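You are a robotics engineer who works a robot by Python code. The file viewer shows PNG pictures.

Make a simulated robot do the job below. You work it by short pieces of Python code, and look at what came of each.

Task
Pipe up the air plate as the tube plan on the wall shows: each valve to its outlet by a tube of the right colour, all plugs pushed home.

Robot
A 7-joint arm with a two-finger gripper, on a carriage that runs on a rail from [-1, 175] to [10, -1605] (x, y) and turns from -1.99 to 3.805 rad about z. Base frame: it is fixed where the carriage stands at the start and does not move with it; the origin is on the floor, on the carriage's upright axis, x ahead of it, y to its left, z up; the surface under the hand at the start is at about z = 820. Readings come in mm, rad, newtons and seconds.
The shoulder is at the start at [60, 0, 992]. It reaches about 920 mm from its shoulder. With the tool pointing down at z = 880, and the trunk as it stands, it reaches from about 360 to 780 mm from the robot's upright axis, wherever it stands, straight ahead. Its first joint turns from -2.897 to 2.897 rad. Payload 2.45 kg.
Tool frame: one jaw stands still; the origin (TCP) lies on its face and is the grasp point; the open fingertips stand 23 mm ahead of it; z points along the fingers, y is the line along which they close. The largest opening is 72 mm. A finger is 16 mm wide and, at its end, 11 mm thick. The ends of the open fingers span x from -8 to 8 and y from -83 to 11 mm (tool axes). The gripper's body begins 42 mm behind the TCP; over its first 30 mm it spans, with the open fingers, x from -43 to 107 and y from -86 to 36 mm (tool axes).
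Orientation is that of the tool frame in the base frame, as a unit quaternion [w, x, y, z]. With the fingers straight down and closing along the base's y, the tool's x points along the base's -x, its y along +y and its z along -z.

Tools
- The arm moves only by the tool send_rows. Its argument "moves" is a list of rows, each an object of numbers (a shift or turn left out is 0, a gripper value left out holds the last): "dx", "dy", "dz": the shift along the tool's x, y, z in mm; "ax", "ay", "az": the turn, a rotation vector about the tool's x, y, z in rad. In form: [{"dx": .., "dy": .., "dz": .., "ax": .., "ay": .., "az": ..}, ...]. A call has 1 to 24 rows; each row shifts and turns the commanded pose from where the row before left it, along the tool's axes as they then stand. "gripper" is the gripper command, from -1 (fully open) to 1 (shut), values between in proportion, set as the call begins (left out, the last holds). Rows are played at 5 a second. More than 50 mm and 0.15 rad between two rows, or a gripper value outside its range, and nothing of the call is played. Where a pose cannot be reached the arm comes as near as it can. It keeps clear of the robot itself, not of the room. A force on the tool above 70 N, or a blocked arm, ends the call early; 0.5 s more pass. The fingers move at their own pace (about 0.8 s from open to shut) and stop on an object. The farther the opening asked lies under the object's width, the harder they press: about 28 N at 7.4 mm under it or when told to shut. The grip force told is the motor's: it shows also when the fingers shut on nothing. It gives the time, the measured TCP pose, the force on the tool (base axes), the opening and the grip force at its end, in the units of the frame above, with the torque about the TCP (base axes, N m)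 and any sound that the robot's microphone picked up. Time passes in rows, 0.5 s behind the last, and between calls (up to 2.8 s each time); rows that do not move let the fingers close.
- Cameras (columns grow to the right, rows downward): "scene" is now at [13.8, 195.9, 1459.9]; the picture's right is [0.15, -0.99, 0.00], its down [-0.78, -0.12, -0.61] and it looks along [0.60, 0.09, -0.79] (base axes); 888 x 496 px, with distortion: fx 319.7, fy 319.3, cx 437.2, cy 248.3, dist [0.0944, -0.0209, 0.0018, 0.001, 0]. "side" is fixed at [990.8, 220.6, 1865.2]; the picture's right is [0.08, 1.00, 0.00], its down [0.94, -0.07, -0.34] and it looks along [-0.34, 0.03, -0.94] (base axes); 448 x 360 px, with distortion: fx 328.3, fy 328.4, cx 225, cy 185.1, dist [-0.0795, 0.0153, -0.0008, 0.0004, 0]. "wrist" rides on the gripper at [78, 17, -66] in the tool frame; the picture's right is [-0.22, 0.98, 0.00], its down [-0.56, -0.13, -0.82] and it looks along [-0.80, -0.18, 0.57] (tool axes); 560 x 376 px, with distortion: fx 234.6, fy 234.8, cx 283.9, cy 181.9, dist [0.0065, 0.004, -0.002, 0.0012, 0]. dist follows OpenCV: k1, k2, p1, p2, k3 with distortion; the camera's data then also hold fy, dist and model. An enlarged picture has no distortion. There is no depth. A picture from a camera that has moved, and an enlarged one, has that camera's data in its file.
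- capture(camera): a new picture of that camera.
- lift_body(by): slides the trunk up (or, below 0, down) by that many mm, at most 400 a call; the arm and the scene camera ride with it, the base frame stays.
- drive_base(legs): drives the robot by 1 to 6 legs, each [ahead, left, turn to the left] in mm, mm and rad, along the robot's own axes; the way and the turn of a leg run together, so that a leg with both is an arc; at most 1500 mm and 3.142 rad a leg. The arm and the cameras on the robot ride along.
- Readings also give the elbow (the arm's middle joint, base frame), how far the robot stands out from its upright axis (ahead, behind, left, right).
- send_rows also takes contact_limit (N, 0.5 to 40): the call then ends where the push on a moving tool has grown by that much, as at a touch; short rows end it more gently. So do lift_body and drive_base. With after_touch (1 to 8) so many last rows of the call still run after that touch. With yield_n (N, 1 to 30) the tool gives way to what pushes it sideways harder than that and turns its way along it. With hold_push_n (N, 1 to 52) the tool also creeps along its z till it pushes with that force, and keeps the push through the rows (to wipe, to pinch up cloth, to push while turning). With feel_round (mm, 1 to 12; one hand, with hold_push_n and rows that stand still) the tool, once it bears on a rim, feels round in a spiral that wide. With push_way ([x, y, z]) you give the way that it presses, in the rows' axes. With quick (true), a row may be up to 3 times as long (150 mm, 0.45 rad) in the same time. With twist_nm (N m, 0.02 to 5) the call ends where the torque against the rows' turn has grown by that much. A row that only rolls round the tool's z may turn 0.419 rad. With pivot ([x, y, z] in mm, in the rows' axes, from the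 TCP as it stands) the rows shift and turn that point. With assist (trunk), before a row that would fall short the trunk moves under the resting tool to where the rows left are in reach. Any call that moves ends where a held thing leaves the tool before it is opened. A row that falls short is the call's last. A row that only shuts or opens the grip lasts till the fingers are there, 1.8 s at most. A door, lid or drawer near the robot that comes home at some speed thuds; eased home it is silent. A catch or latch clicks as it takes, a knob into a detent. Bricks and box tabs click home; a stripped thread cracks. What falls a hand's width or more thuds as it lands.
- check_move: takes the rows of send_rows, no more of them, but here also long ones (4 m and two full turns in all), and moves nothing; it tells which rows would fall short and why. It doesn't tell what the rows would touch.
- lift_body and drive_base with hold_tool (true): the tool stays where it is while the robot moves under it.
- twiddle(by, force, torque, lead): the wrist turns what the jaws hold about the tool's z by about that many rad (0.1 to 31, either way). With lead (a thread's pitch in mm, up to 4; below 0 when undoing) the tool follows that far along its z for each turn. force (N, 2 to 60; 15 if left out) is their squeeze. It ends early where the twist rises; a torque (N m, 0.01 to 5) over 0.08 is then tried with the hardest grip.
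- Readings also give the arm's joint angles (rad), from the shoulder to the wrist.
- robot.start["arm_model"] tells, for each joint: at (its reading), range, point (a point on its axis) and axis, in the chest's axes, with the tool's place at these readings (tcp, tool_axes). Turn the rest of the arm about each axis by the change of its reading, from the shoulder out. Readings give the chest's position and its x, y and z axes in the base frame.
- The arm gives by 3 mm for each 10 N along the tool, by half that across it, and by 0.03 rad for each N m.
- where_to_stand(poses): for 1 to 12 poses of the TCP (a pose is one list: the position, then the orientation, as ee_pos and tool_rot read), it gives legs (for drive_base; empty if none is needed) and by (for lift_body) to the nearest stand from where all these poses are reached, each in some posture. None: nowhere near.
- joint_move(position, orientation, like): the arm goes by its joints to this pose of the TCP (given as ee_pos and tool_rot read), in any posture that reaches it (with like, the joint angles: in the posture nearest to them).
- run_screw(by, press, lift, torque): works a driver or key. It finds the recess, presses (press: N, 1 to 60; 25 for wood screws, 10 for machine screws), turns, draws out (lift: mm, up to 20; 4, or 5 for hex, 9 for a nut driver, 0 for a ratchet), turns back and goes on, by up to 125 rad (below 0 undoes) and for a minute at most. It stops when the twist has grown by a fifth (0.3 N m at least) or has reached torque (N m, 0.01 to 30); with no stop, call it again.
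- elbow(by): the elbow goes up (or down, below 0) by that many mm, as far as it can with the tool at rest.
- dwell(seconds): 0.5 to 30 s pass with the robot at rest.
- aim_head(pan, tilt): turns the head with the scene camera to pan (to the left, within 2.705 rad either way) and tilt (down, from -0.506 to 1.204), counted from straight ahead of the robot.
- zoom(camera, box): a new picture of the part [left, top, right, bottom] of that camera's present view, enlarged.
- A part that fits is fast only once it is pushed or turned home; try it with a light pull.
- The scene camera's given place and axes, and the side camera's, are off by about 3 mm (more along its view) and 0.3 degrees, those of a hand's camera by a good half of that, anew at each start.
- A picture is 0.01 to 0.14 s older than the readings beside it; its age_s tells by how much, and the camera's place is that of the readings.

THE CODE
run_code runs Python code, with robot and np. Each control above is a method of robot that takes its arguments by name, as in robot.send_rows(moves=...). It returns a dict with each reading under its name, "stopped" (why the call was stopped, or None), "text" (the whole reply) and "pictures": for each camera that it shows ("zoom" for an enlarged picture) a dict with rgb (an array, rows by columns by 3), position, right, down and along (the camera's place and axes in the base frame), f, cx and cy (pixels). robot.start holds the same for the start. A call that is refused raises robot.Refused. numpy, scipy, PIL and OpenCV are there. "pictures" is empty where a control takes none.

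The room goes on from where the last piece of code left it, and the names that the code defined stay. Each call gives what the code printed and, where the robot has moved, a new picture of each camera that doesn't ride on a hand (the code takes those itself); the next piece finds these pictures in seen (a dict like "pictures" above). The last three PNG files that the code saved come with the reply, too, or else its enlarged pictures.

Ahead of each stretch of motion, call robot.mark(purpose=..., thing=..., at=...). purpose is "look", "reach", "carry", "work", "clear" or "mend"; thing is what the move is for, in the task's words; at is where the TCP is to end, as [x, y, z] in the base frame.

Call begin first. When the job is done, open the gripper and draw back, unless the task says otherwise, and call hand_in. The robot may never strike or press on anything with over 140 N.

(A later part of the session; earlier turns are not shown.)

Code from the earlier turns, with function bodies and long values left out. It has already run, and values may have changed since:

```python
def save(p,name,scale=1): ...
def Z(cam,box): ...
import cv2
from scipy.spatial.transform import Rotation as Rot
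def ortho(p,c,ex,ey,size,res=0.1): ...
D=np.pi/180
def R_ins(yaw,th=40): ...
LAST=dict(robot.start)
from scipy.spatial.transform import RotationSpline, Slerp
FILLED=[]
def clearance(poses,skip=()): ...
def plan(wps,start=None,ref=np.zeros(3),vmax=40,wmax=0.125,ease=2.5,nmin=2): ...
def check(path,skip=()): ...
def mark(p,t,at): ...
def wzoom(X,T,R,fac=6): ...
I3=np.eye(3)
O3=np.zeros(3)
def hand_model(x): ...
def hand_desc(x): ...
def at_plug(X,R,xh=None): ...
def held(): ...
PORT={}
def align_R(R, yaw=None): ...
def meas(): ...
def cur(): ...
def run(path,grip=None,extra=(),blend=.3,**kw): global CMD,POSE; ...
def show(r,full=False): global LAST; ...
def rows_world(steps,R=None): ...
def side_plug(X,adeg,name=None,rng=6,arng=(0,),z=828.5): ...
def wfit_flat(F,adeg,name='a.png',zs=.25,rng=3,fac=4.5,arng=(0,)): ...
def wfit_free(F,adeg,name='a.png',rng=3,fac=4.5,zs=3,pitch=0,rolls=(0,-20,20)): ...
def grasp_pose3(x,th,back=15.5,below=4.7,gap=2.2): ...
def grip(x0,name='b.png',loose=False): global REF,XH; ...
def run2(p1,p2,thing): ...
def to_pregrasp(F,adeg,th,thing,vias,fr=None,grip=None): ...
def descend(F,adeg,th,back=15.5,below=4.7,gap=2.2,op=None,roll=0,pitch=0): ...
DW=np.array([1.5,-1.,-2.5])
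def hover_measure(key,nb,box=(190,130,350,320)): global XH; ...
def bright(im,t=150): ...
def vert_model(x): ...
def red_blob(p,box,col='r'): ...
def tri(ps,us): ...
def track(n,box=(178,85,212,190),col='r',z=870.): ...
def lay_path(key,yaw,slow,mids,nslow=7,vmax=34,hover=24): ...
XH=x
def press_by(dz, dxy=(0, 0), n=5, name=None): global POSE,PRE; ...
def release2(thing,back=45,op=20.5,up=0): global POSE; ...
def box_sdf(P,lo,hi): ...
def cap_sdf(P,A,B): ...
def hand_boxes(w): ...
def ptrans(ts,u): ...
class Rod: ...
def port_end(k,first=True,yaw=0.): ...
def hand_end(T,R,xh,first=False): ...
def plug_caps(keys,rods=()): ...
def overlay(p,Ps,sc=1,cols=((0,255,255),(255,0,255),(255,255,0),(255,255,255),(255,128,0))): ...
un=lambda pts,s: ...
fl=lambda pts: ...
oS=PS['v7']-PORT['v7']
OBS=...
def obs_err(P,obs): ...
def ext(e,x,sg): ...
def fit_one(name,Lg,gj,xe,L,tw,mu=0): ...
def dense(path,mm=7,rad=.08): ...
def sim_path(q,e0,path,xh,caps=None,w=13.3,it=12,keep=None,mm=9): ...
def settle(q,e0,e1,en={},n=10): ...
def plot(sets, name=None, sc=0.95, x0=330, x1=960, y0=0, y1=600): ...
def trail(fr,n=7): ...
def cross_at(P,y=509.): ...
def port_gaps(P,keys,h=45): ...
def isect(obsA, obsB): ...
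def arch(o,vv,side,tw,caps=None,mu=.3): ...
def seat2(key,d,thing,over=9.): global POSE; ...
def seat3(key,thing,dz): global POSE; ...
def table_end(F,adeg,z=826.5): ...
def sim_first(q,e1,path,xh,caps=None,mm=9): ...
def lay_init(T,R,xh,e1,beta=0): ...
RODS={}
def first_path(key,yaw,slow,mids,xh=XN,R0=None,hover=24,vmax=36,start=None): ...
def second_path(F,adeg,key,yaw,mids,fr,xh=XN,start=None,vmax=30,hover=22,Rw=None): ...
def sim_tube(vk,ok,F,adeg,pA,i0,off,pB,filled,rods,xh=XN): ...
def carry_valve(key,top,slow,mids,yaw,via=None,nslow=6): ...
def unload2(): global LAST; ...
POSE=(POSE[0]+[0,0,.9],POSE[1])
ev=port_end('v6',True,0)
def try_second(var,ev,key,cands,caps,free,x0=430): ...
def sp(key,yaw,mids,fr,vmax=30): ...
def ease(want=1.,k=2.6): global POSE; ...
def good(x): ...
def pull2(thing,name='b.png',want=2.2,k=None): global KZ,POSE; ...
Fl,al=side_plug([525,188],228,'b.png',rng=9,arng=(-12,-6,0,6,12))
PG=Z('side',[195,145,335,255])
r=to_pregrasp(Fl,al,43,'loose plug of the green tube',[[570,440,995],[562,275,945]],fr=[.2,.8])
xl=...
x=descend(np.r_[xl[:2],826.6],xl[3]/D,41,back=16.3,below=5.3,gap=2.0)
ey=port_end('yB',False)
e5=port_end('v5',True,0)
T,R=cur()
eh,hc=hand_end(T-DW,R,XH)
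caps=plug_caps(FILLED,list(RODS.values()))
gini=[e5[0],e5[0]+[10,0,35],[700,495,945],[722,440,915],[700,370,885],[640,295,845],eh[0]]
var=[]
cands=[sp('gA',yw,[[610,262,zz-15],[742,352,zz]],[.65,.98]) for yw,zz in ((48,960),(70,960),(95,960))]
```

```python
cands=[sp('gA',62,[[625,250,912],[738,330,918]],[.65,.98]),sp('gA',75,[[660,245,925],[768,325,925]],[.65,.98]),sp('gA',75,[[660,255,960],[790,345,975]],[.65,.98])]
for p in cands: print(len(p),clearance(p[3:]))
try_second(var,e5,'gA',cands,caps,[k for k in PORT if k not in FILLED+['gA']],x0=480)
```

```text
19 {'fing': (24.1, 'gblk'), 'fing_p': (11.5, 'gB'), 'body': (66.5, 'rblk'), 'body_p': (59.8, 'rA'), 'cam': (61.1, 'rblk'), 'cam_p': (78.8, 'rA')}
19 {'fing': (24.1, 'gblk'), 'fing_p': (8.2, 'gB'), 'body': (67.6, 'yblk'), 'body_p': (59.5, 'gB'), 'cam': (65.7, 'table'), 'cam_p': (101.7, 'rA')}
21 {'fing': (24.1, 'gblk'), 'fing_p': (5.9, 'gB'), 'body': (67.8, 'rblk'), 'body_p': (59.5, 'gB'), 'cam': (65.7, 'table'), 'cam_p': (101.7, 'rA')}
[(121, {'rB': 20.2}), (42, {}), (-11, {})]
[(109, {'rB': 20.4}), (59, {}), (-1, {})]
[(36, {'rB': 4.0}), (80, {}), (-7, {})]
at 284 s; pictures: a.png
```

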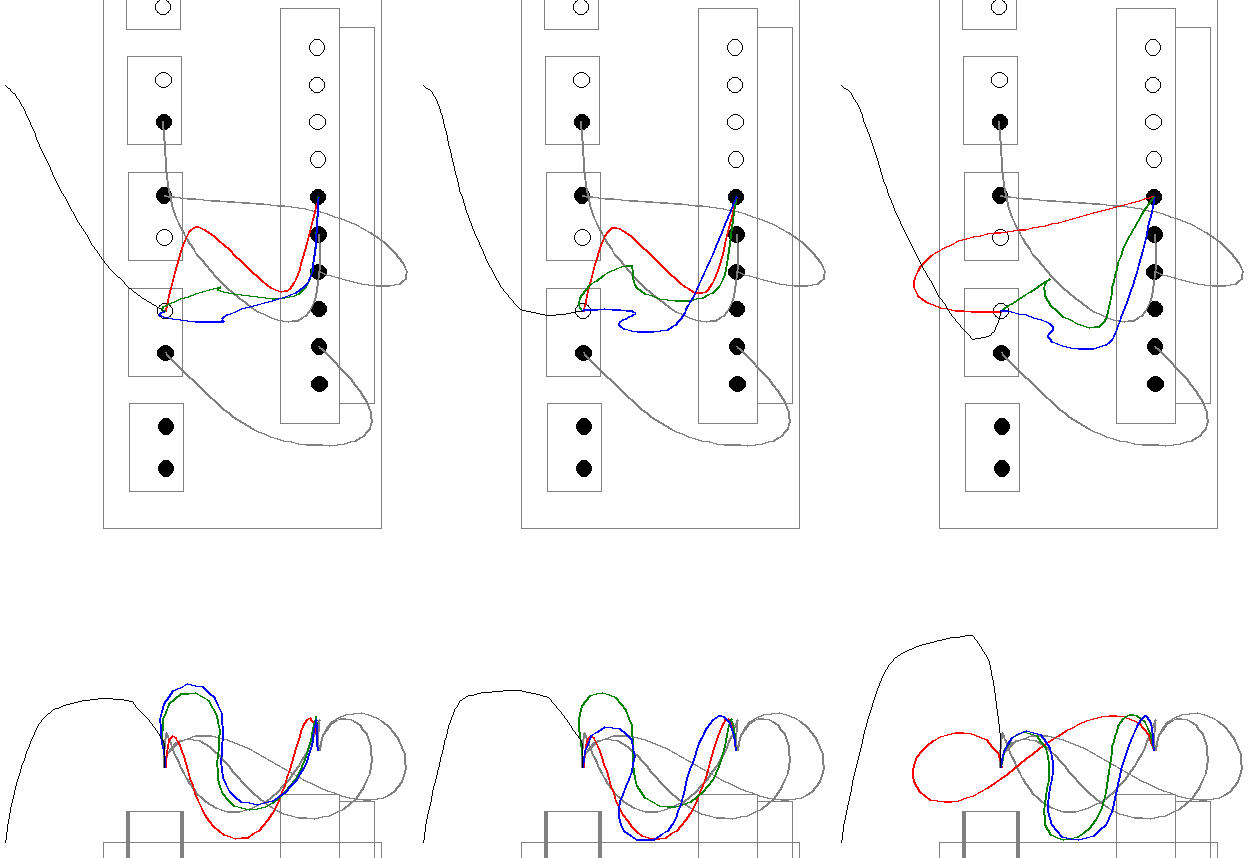

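```python
path=sp('gA',62,[[628,250,914],[742,332,918]],[.65,.98],vmax=30);path.append(path[-1]);check(path);print(clearance([at_plug(PORT['gA']+DW,path[-1][1])]))
mark('carry','green tube to MOTOR A',path[-1][0]);r=run(path)
if not r['stopped']:
    d,u,v,sc,h,l=hover_measure('gA',[],box=(200,140,350,290))
```

```text
rows 19 clear {'fing': (1.2, 'table'), 'fing_p': (11.5, 'gB'), 'body': (18.0, 'table'), 'body_p': (24.6, 'rA'), 'cam': (61.1, 'rblk'), 'cam_p': (78.8, 'rA')} | every row is in reach
{'fing': (2.1, 'gblk'), 'fing_p': (7.5, 'gB'), 'body': (44.5, 'rblk'), 'body_p': (51.1, 'gB'), 'cam': (43.7, 'table'), 'cam_p': (78.1, 'rA')}
clock 287.7 | pos [751.1, 358.2, 903.9] | force [0.8, 0.4, -0.7] | torque [0.0, 0.02, -0.01] | width 13.3 | force 28.1 | joint angles [0.351, 1.002, 0.501, 1.237, 0.157, 0.668, -1.447]
   err [ 0.8  0.  -0.2] [ 0.12 -0.13 -0.09]
  now back 15.44 below 5.11 y -7.04 th 41.87 side 0.59 roll -1.3 (0.053, 75)
  d [ 2.23  1.69 -1.64] (0.705, [0.85]) F-port [-0.56 -2.8  21.17] axis [-0.002 -0.004 -1.   ]
  overhead: along -1.27 lateral -0.70 (shift 1.45 0.15) score 68
at 288 s; pictures: scene, side, a.png, c.png, b.png
```

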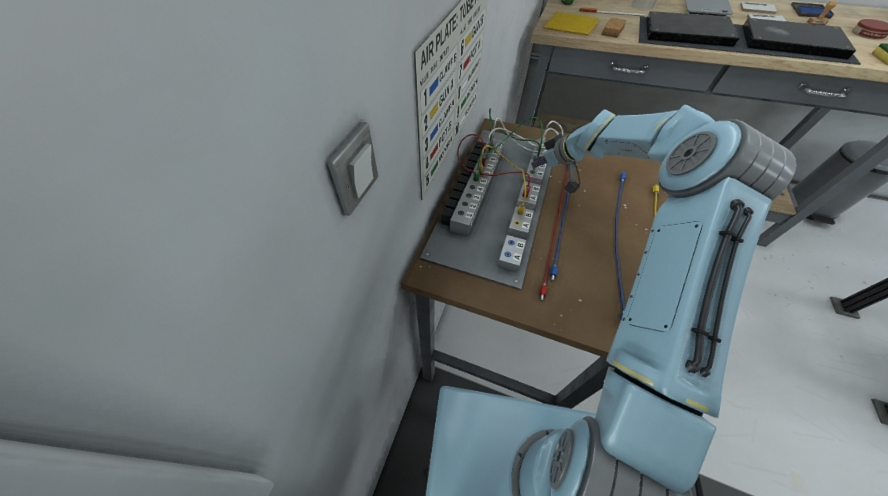

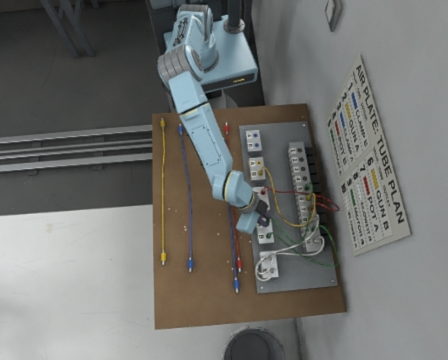

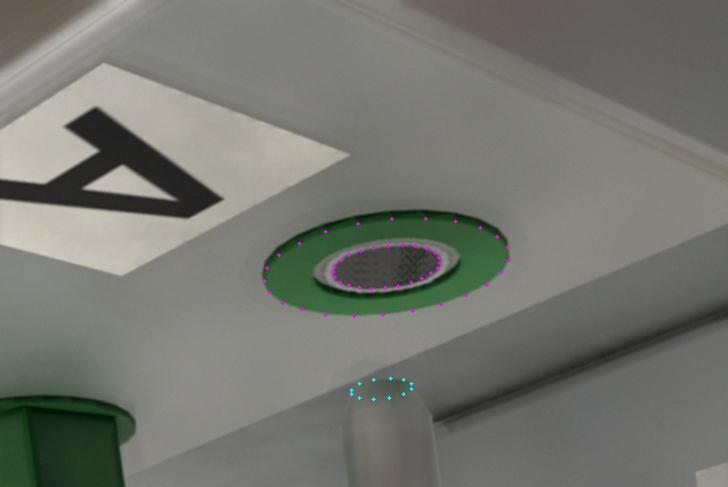

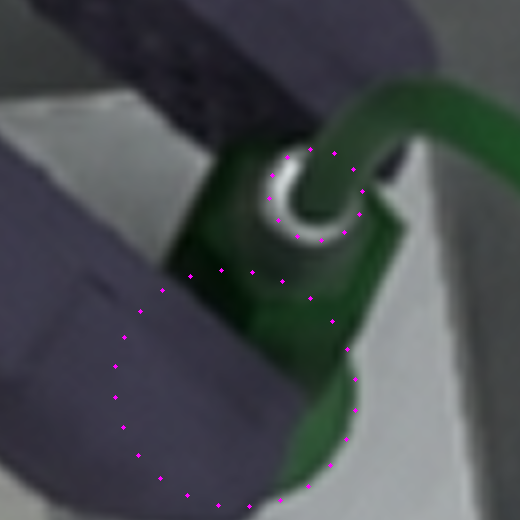

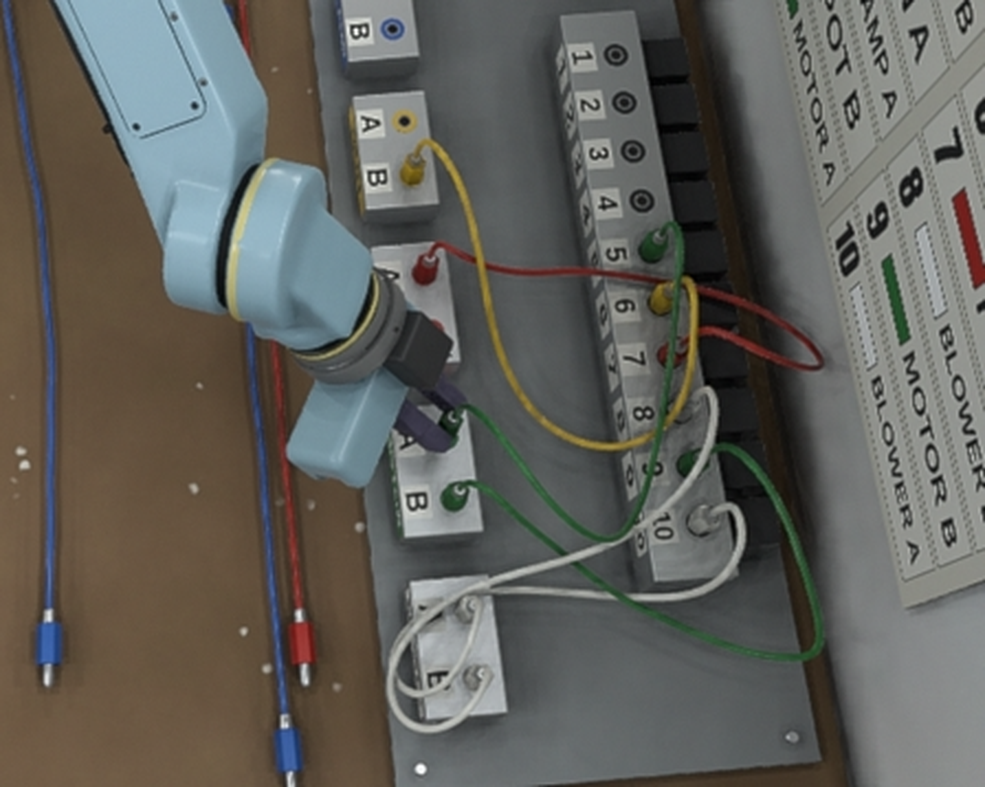

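```python
ok=seat2('gA',d-h*u*.7,'green plug into MOTOR A',over=10.)
```

```text
clock 289.0 | pos [749.9, 359.9, 892.8] | force [0.7, 0.2, 2.2] | torque [0.05, -0.08, -0.03] | width 13.3 | force 27.8 | joint angles [0.354, 1.019, 0.508, 1.246, 0.166, 0.639, -1.452]
   err [-0.7 -0.2  1.9] [-0.09 -0.06 -0.03]
clock 290.3 | pos [749.7, 359.0, 882.5] | force [0.0, 0.6, 19.2] | torque [0.15, -0.11, -0.01] | width 13.3 | force 28.0 | joint angles [0.363, 1.04, 0.524, 1.253, 0.173, 0.609, -1.463]
    None ['heard: snap']
   preload 7.7
clock 291.6 | pos [750.1, 359.2, 882.8] | force [0.7, 0.5, -2.3] | torque [-0.04, 0.0, 0.02] | width 13.3 | force 28.1 | joint angles [0.354, 1.035, 0.51, 1.246, 0.164, 0.628, -1.454]
    None ['mean force: [0.8, 0.35, -1.09]']
   k 1.94 up 11.0
clock 292.3 | pos [750.2, 359.3, 882.8] | force [-0.7, -0.3, -6.1] | torque [-0.06, 0.08, 0.0] | width 13.3 | force 28.4 | joint angles [0.353, 1.033, 0.506, 1.244, 0.161, 0.632, -1.45]
    None ['mean force: [-0.28, -0.29, -4.46]']
HOLDS
at 292 s; pictures: scene, side, b.png
```

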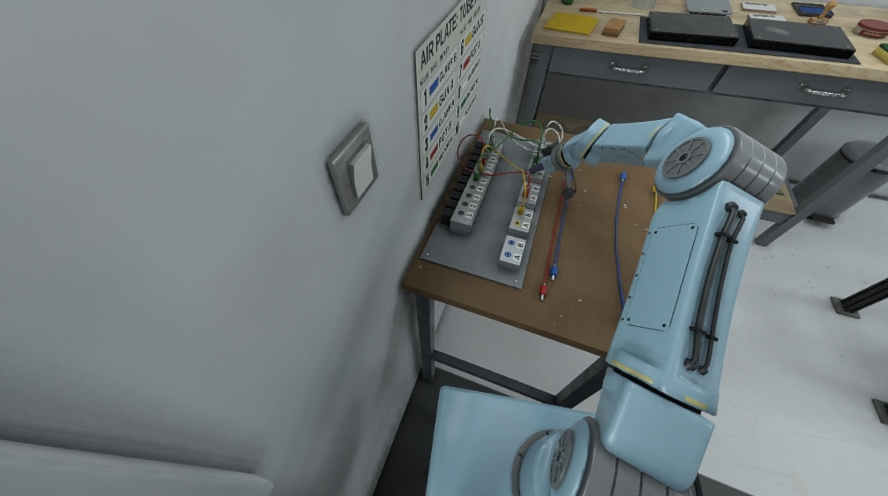

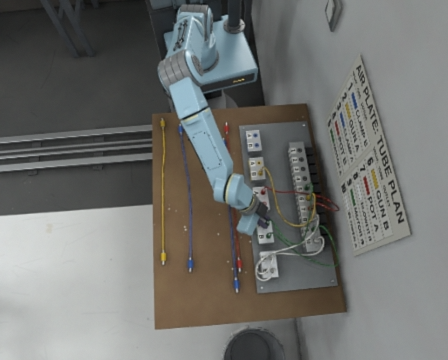

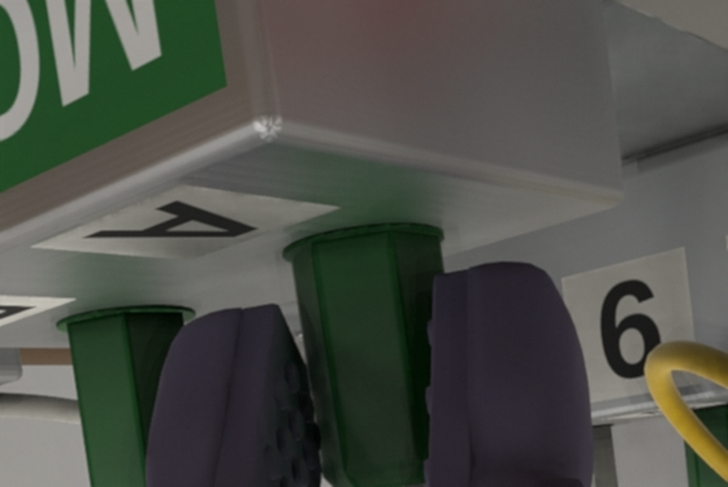

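```python
r=robot.send_rows(moves=rows_world([[0,0,-3.2]]));show(r)
T,R=cur();ims=[bright(wzoom(PORT[k]+DW+[0,0,6],T,R,6)['rgb'],120)[::-1,::-1] for k in ('gA','gB','wA')];save(np.hstack(ims),'a.png')
r=release2('green plug in MOTOR A')
T,R=cur();ims=[bright(wzoom(PORT[k]+DW+[0,0,10],T,R,6)['rgb'],130)[::-1,::-1] for k in ('gA','gB','wA')];save(np.hstack(ims),'c.png')
F1,a1=side_plug([387,271],180,'b.png',arng=(-6,0,6))
```

```text
clock 292.7 | pos [750.1, 359.3, 882.8] | force [-1.6, -0.9, -0.2] | torque [-0.05, 0.06, -0.01] | width 13.3 | force 28.0 | joint angles [0.353, 1.035, 0.508, 1.246, 0.162, 0.628, -1.452]
clock 294.6 | pos [734.2, 334.7, 914.2] | force [0.4, -0.4, 0.1] | torque [-0.01, -0.02, 0.01] | width 20.5 | force 0.1 | joint angles [0.422, 0.951, 0.538, 1.333, 0.166, 0.646, -1.471]
   err [ 0.3  0.2 -2.5] [-0.17  0.07 -0.07]
  side plug [387.2 271.2 828.5] 180.1 (0.15, 106)
at 295 s; pictures: scene, side, a.png, c.png, b.png
```

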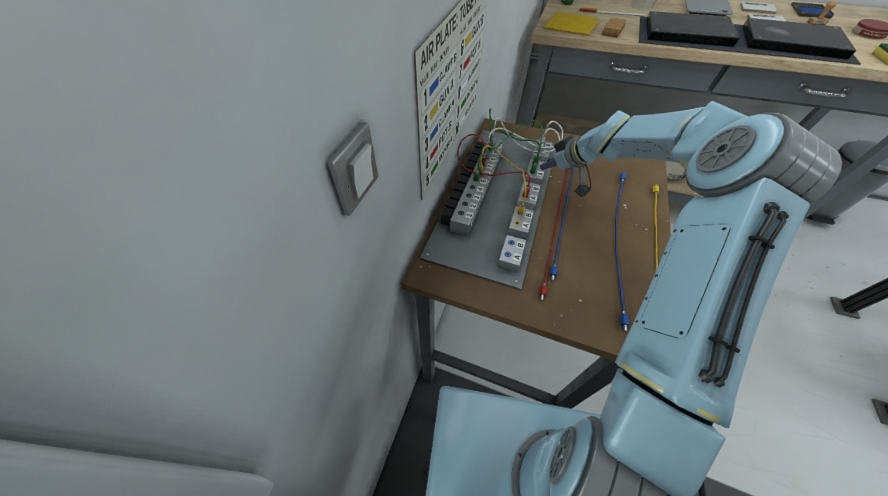

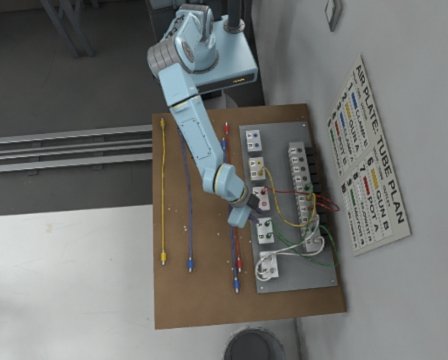

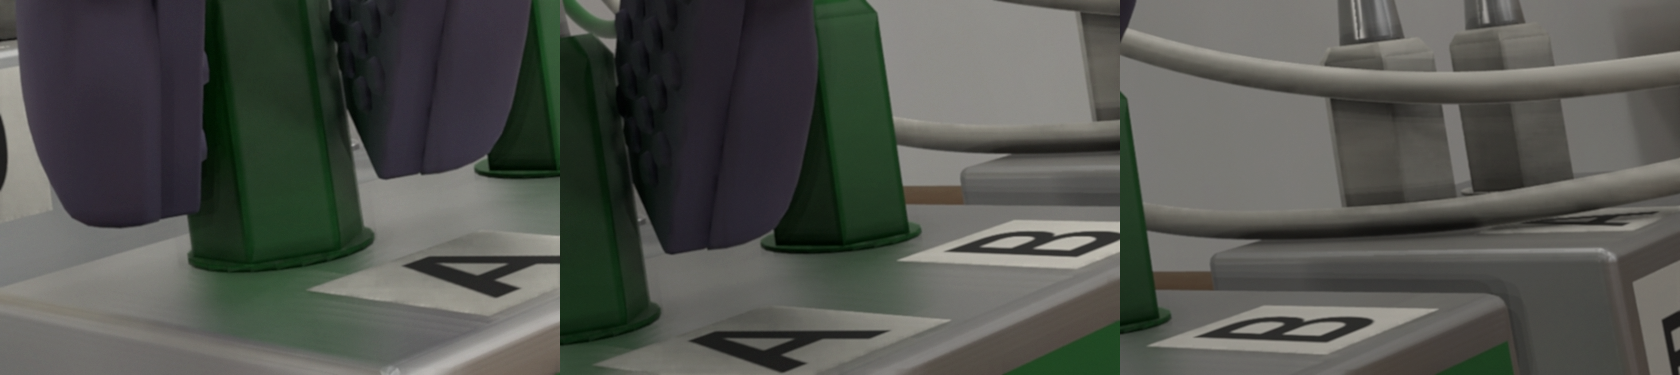

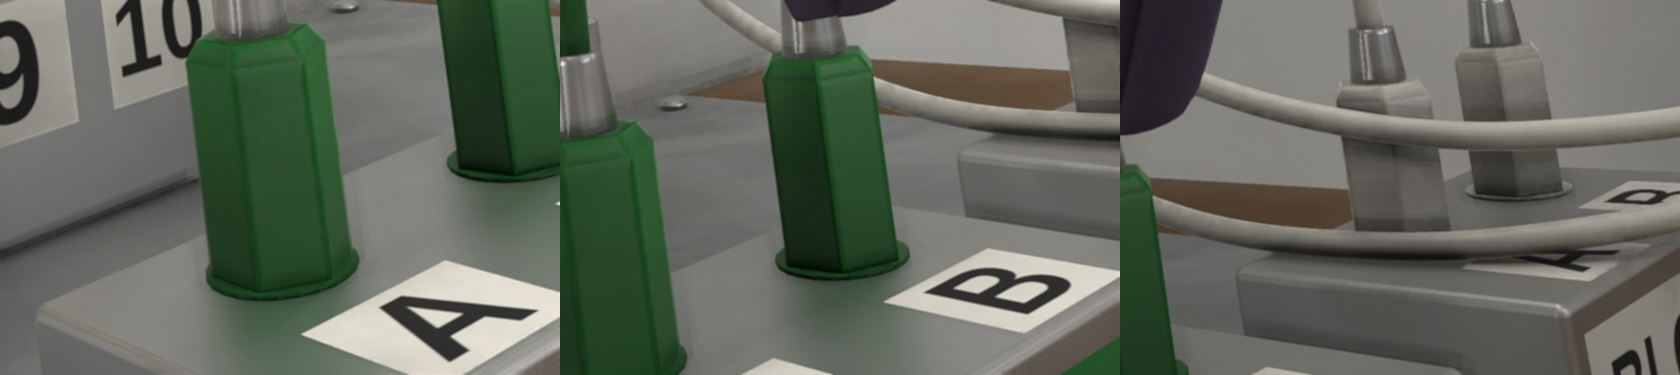

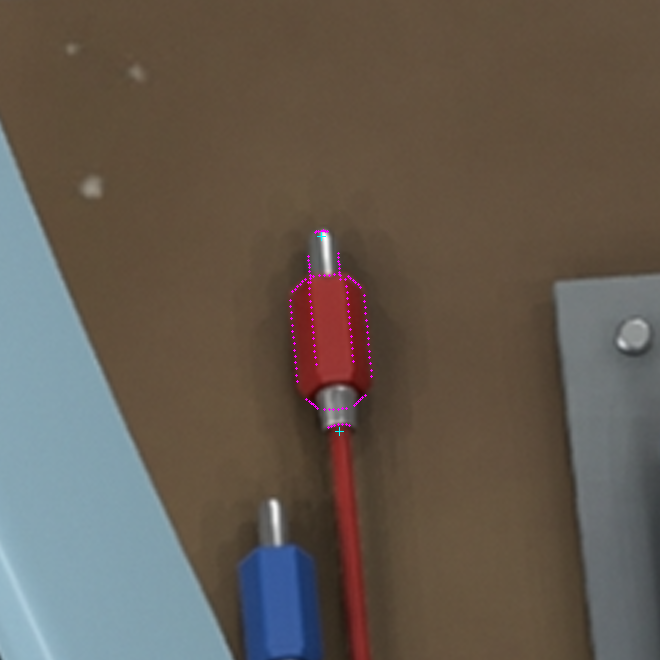

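```python
def tops(keys,name='a.png',d0=DW):
    T,R=cur();ims=[]
    for k in keys:
        c=PORT[k]+d0;pz=wzoom(c+[0,0,16],T,R,6);v_=(pz['position']-c)*[1,1,0];v_/=np.linalg.norm(v_);e=np.cross([0,0,1],v_)
        im=bright(ortho(pz,c+[0,0,16],e,[0,0,-1.],(22,44),.07),140).copy()
        for hh in (0,24,32):
            y_=int((22-(hh-16))/.07);cv2.line(im,(0,y_),(60,y_),(255,0,255),1);cv2.line(im,(254,y_),(314,y_),(255,0,255),1)
        cv2.putText(im,k,(5,25),cv2.FONT_HERSHEY_SIMPLEX,.8,(0,255,255),2);ims.append(im)
    save(np.hstack(ims),name)
tops(['gA','gB','wA','wB'])
```

```text
at 295 s; pictures: a.png
```

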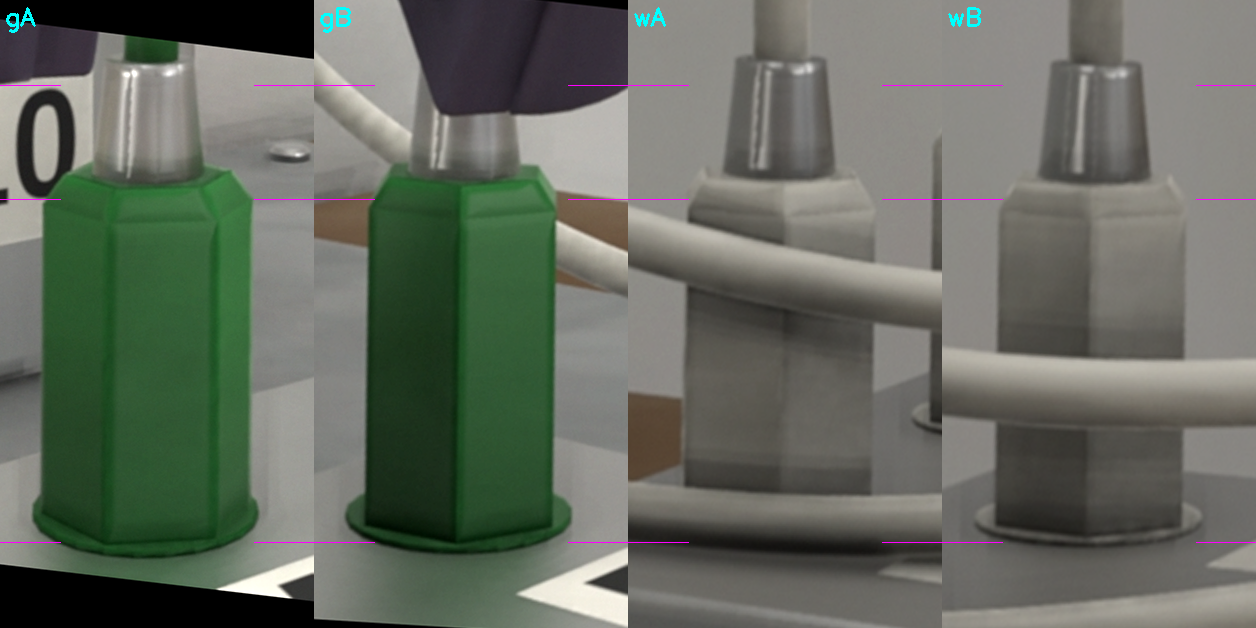

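```python
r=to_pregrasp(F1,a1,40,'red tube plug',[[670,290,950],[500,275,925]],fr=[.2,.82])
if not r['stopped']:
    F,ad=wfit_flat(F1,a1)
    Tg,Rg=grasp_pose3(np.r_[F,ad*D,0,0],40,16,5.4,2);print(clearance([(Tg,Rg)]))
    save(Z('side',[235,145,355,275]),'c.png',2)
```

```text
rows 18 clear {'fing': (27.8, 'table'), 'fing_p': (22.0, 'gA'), 'body': (36.1, 'bblk'), 'body_p': (61.7, 'yB'), 'cam': (77.6, 'table'), 'cam_p': (102.0, 'rA')} | every row is in reach
clock 298.5 | pos [431.9, 278.3, 867.9] | force [-0.2, 0.1, 0.0] | torque [0.03, 0.02, -0.01] | width 20.5 | force 0.1 | joint angles [-0.044, 0.813, -0.099, 1.787, -0.332, 1.705, -0.492]
   err [-0.1 -2.3 -0.8] [0.2  0.05 0.03]
  wrist plug [388.8 272.6 826.6] 180.3 (0.041, 62)  free z [388.9 272.7 826.8] (0.032, 62)
{'fing': (1.2, 'table'), 'fing_p': (148.2, 'yB'), 'body': (16.8, 'table'), 'body_p': (51.9, 'yB'), 'cam': (88.2, 'bblk'), 'cam_p': (170.5, 'yB')}
at 298 s; pictures: scene, side, a.png, c.png
```

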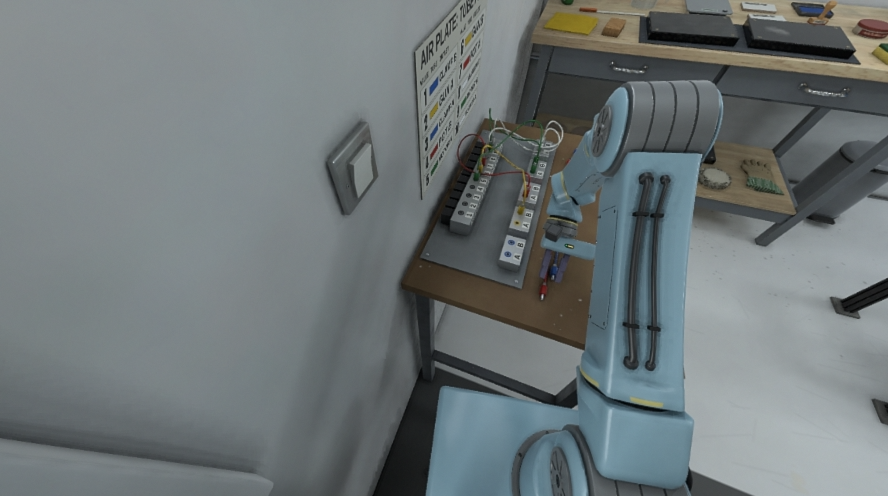

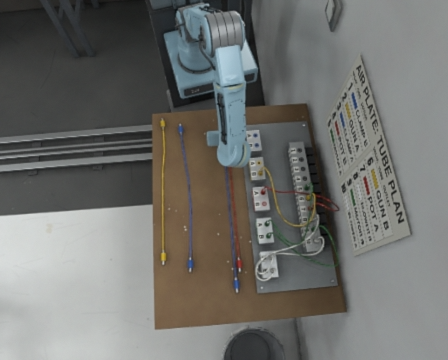

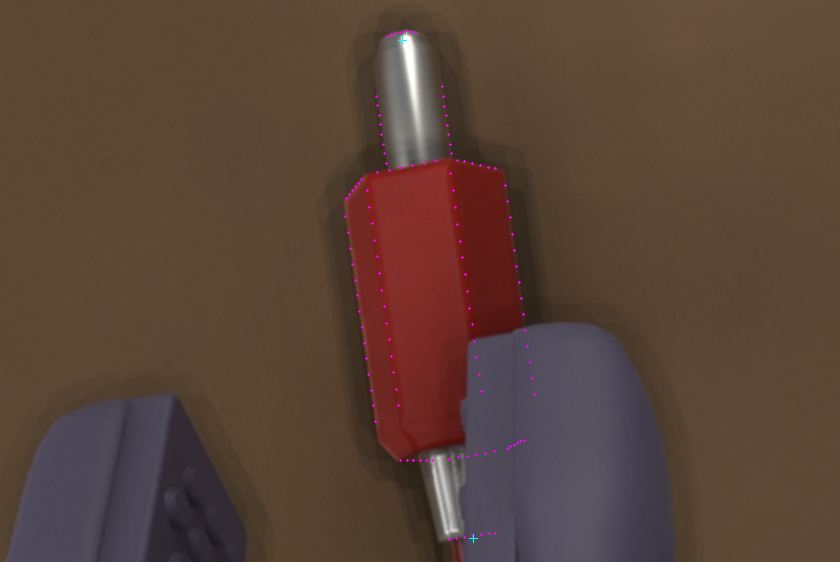

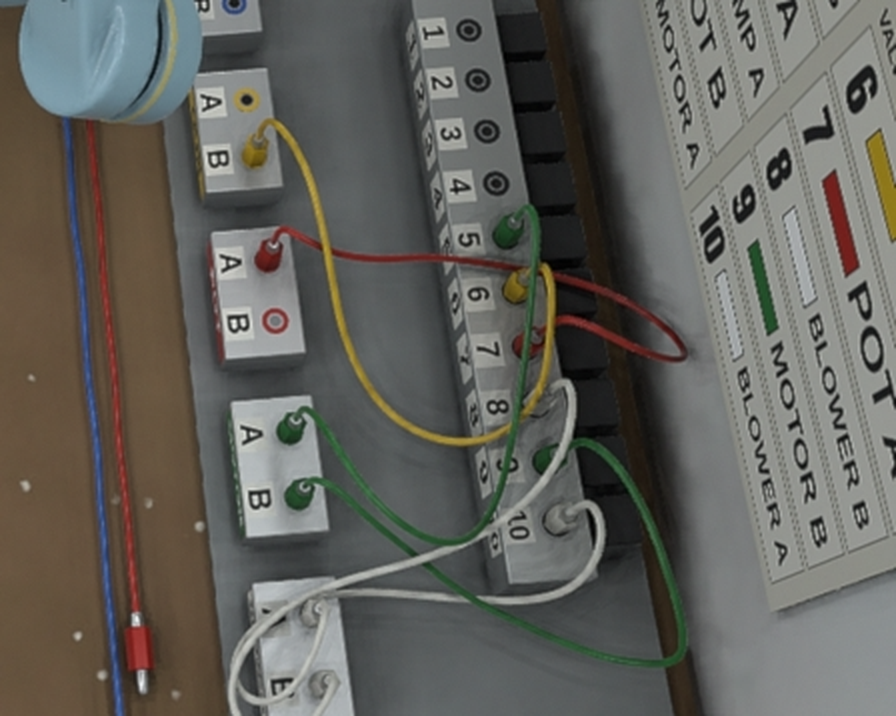

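```python
x=descend(F,ad,40,back=16.3,below=5.4)
def carry_valve2(key,lift,shift,slow,mids,yaw,nshift=6,nslow=6):
    F0,_=held();T,R=cur();th=XH[3]/D;Rt=R_ins(4,th);Rm=Slerp([0,1],Rot.from_matrix(np.array([R,Rt])));top=np.array(lift,float);slow=np.array(slow,float)
    via=[F0[0]+.25*(top[0]-F0[0]),F0[1]+.6*(top[1]-F0[1]),1020]
    wps=[at_plug(F0+[0,0,45],Rm(.08).as_matrix()),at_plug(via,Rm(.58).as_matrix()),at_plug([top[0]-14,top[1],top[2]-25],Rm(.95).as_matrix()),at_plug(top,Rt)]
    p1=plan(wps,ref=hand_model(XH)[0],vmax=32,wmax=.115)
    if shift is not None:
        shift=np.array(shift,float);p1+=[at_plug(top+(shift-top)*(i+1)/nshift,Rt) for i in range(nshift)];top=shift
    p1+=[at_plug(top+(slow-top)*(i+1)/nslow,Rt) for i in range(nslow)]
    Rw=align_R(R_ins(yaw,th));Pp=PORT[key]+DW;Rm=Slerp([0,1],Rot.from_matrix(np.array([Rt,Rw])))
    u=(Pp-np.array(mids[-1]))*[1,1,0];u/=np.linalg.norm(u)
    wps=[at_plug(m,Rm((i+1)/(len(mids)+.5)).as_matrix()) for i,m in enumerate(mids)]+[at_plug(Pp-u*12+[0,0,70],Rw),at_plug(Pp+[0,0,24],Rw)]
    p2=plan(wps,start=p1[-1],ref=hand_model(XH)[0],vmax=36,wmax=.115);p2.append(p2[-1])
    k=min(len(p1)-1,24);al=p1+p2[1:];p1,p2=al[:k+1],al[k:]
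    check(al);print('  final',clearance([at_plug(Pp+[0,0,-1],Rw)]),len(p1)-1,len(p2)-1)
    return p1,p2
if good(x):
    grip(x)
    p1,p2=carry_valve2('v4',[535,274,1216],[565,205,1212],[578,203,1184],[[606,248,1145],[615,328,1070],[615,430,992]],19)
```

```text
clock 300.4 | pos [418.1, 281.0, 842.6] | force [0.1, -0.2, -0.1] | torque [-0.01, 0.02, 0.01] | width 20.5 | force 0.1 | joint angles [-0.073, 0.846, -0.12, 1.834, -0.262, 1.604, -0.473]
   err [ 0.6 -1.5  0.5] [ 0.25  0.06 -0.04]
  between back 16.71 below 4.51 y -11.38 th 40.04 side 0.08 roll 0.2 (0.041, 96)
at 300 s; pictures: scene, side, a.png
```

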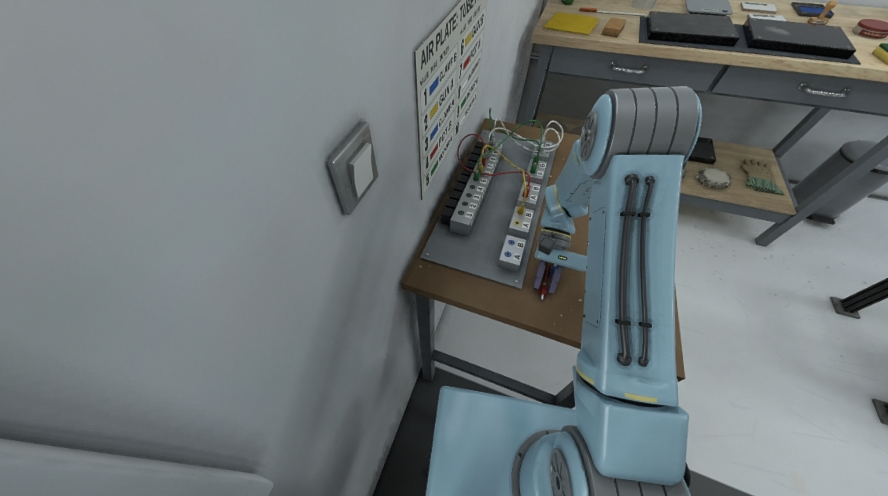

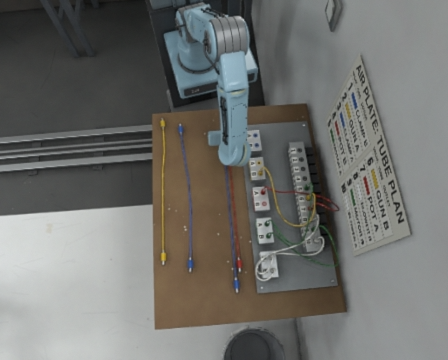

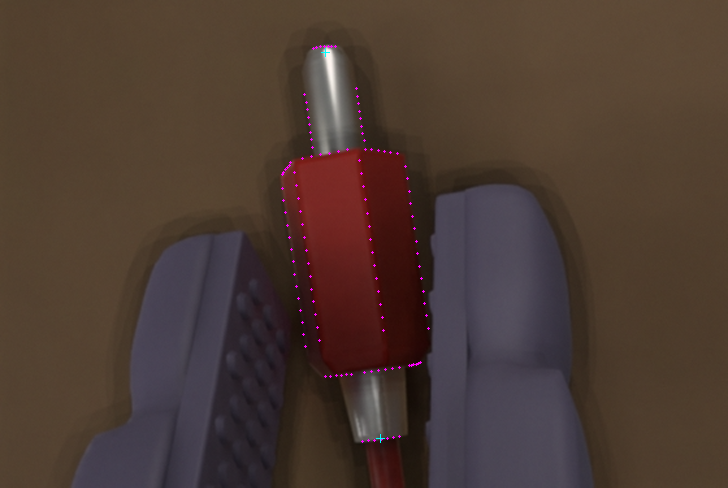

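```python
T,R=cur();r=run([(T,R),(T+[-.3,0,-1.],R)],blend=0);x[:3]-=R.T@np.array([-.3,0,-1.])
grip(x)
p1,p2=carry_valve2('v4',[535,274,1216],[565,205,1212],[578,203,1184],[[606,248,1145],[615,328,1070],[615,430,992]],19)
```

```text
clock 300.7 | pos [416.2, 281.1, 840.8] | force [-0.3, -0.3, -0.2] | torque [-0.01, -0.04, 0.04] | width 20.5 | force 0.0 | joint angles [-0.073, 0.85, -0.12, 1.834, -0.26, 1.602, -0.473]
   err [-1.2 -1.1 -0.4] [0. 0. 0.]
clock 301.5 | pos [416.2, 281.1, 840.9] | force [-1.1, -0.2, -0.3] | torque [0.03, 0.01, 0.02] | width 13.5 | force 27.9 | joint angles [-0.073, 0.85, -0.122, 1.834, -0.262, 1.602, -0.473]
    None ['mean force: [-0.08, -0.04, 0.22]']
  gripped back 17.18 below 5.65 y -7.22 th 40.06 side -0.36 roll -0.6 (0.08, 70)
rows 46 clear {'fing': (0.2, 'table'), 'fing_p': (22.3, 'v5'), 'body': (15.8, 'table'), 'body_p': (51.7, 'yB'), 'cam': (35.0, 'manif'), 'cam_p': (134.0, 'yB')} | every row is in reach
  final {'fing': (3.1, 'manif'), 'fing_p': (18.3, 'v5'), 'body': (46.5, 'manif'), 'body_p': (53.9, 'yB'), 'cam': (10.2, 'manif'), 'cam_p': (130.8, 'yB')} 24 22
at 302 s; pictures: scene, side, b.png
```

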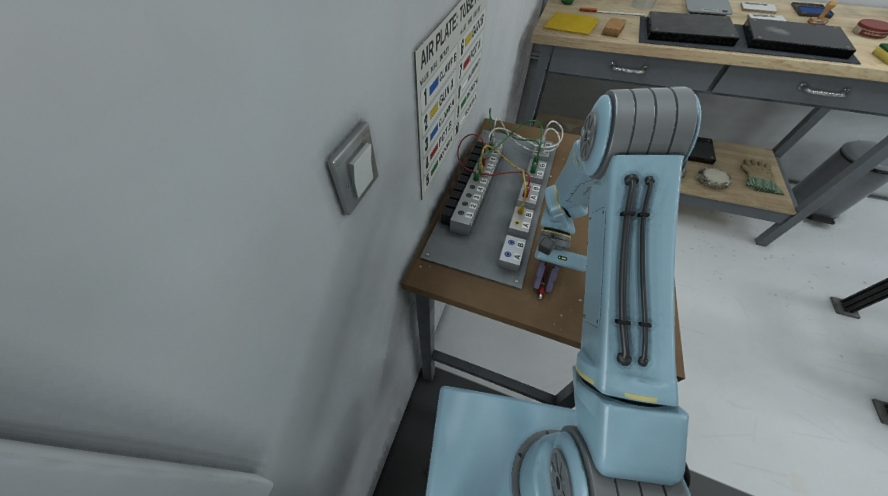

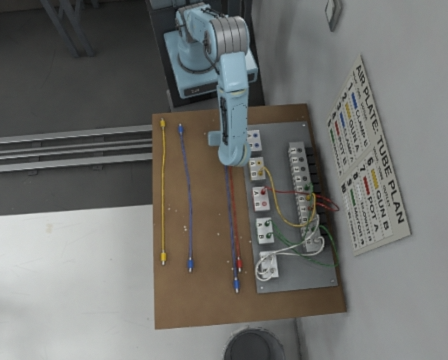

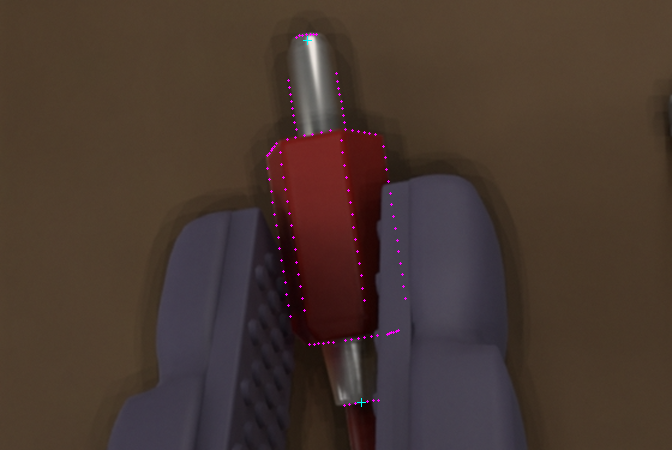

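```python
r=run2(p1,p2,'red tube to valve 4')
if not r['stopped']:
    d,u,v,sc,h,l=hover_measure('v4',['v3'],box=(180,120,340,280))
```

```text
clock 306.8 | pos [548.4, 213.5, 1243.2] | force [-0.1, 0.2, 0.5] | torque [-0.01, -0.02, 0.01] | width 13.5 | force 28.2 | joint angles [-0.136, 0.028, -0.295, 1.705, -0.192, 0.827, -0.255]
   err [-0.9  2.3  1.6] [-0.44 -0.09  0.23]
clock 311.4 | pos [609.6, 509.2, 920.0] | force [0.4, 0.6, 0.4] | torque [0.0, 0.01, -0.01] | width 13.5 | force 27.9 | joint angles [-0.567, 0.703, -0.288, 1.749, 0.066, 0.037, 0.197]
   err [-0.3 -0.5 -3.6] [-0.34 -0.02  0.12]
  now back 17.24 below 5.52 y -7.30 th 40.88 side 0.11 roll 0.1 (0.04, 76)
  d [ 2.14  0.09 -0.13] (0.876, [0.75, 0.8]) F-port [-0.77 -1.38 20.55] axis [-0.008 -0.004 -1.   ]
  overhead: along -0.18 lateral -1.05 (shift 1.00 -0.00) score 36
at 311 s; pictures: scene, side, a.png, c.png, b.png
```

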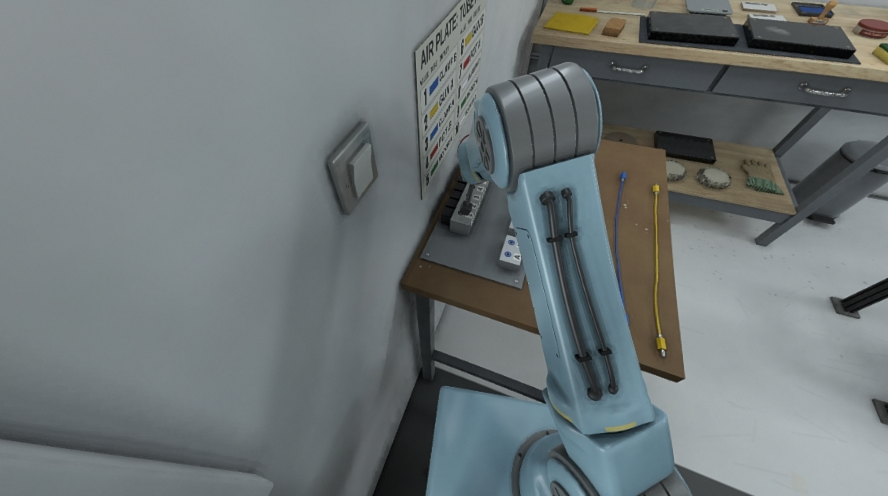

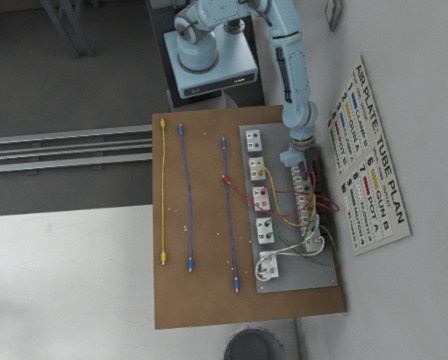

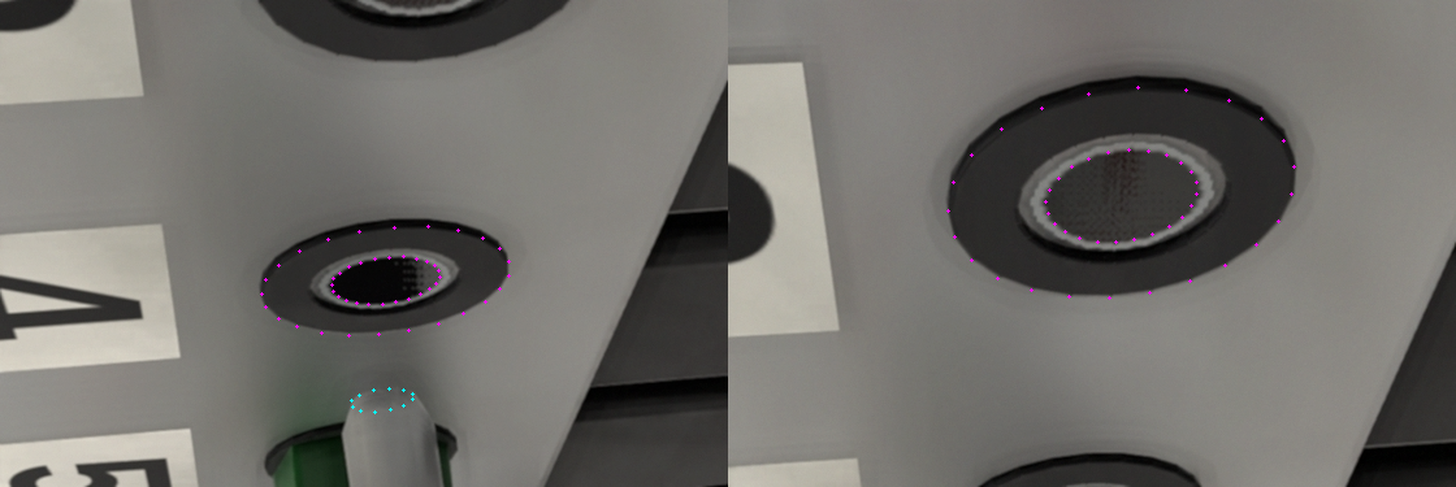

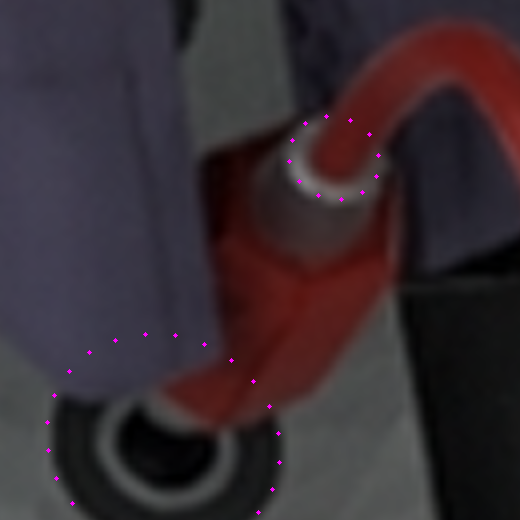

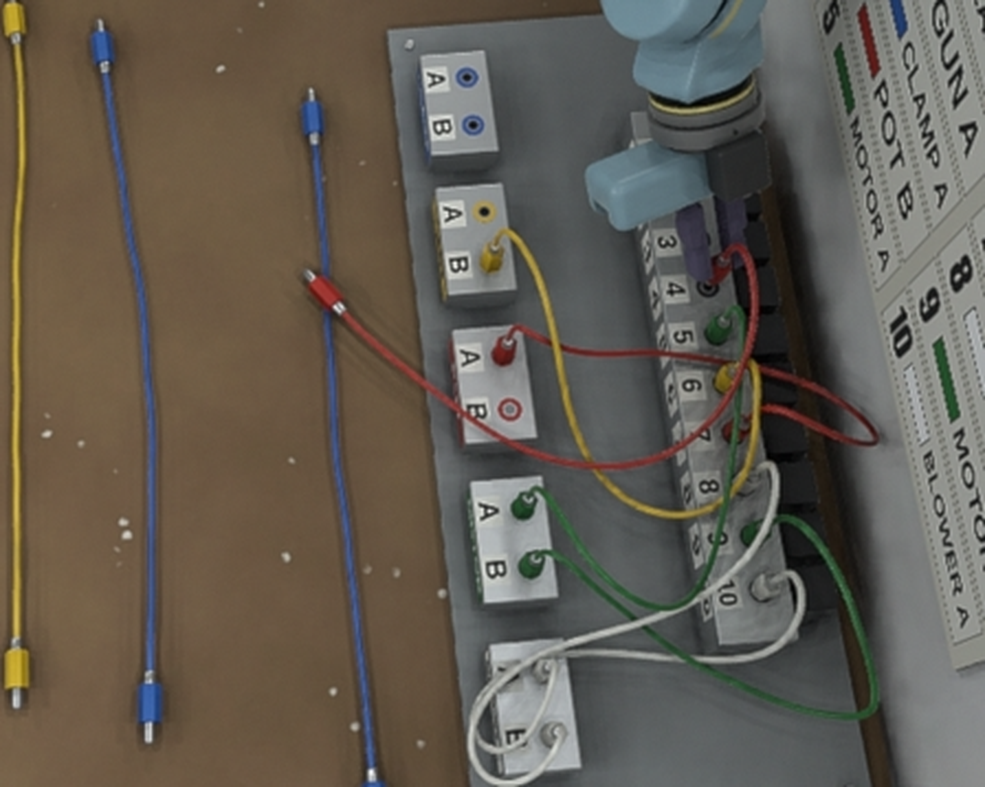

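```python
def pull2(thing,name='b.png',want=2.6,k=None):
    global POSE,KZ
    T,R=cur();f=LAST['wrist_force'][2];k=k or float(np.interp(np.hypot(T[0]-58,T[1]-185),[430,550,680,740],[3.0,2.45,2.05,1.85]));up=(f+want)/k
    mark('work','light pull on '+thing,T);n=3 if up>4 else 1
    r=robot.send_rows(moves=rows_world([[0,0,up/n]]*n)+[{},{},{}]);show(r);f2=.5*(r['mean force'][2]+r['wrist_force'][2]);print('   k %.2f up %.1f'%(k,up))
    if f2>-1.0 and 'pop' not in r['text'] and abs(meas()[0][2]-T[2])<3:
        r=robot.send_rows(moves=rows_world([[0,0,(f2+1.6)/3.]])+[{},{}]);show(r)
    POSE=(meas()[0],R);KZ=2.2
    if name: save(wzoom(hand_model(XH)[0],O3,I3,4),name,1.3)
    return r
ok=seat2('v4',d-h*u*.6,'red plug into valve 4',over=9.)
```

```text
clock 312.5 | pos [608.4, 511.7, 909.9] | force [1.5, 0.2, 1.5] | torque [-0.02, -0.11, 0.01] | width 13.5 | force 27.8 | joint angles [-0.571, 0.723, -0.288, 1.752, 0.079, 0.009, 0.208]
   err [-1.6  1.  -0.1] [-0.12 -0.17  0.08]
clock 313.9 | pos [608.7, 511.1, 899.8] | force [2.5, -2.8, 13.8] | torque [-0.07, -0.19, -0.08] | width 13.5 | force 28.0 | joint angles [-0.574, 0.742, -0.291, 1.763, 0.093, -0.035, 0.222]
    None ['heard: snap']
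   preload 6.9
clock 315.2 | pos [609.2, 511.1, 900.0] | force [-0.5, -0.7, 0.0] | torque [-0.01, -0.01, -0.05] | width 13.5 | force 28.5 | joint angles [-0.564, 0.738, -0.281, 1.756, 0.084, -0.012, 0.213]
    None ['mean force: [0.76, -0.38, 0.02]']
   k 2.17 up 7.5
clock 315.9 | pos [609.2, 511.2, 900.0] | force [1.2, -2.4, -0.4] | torque [-0.01, -0.05, -0.02] | width 13.5 | force 28.2 | joint angles [-0.569, 0.74, -0.286, 1.754, 0.086, -0.01, 0.213]
    None ['mean force: [0.87, -2.18, -0.31]']
CHECK PULL
at 316 s; pictures: scene, side, b.png
```

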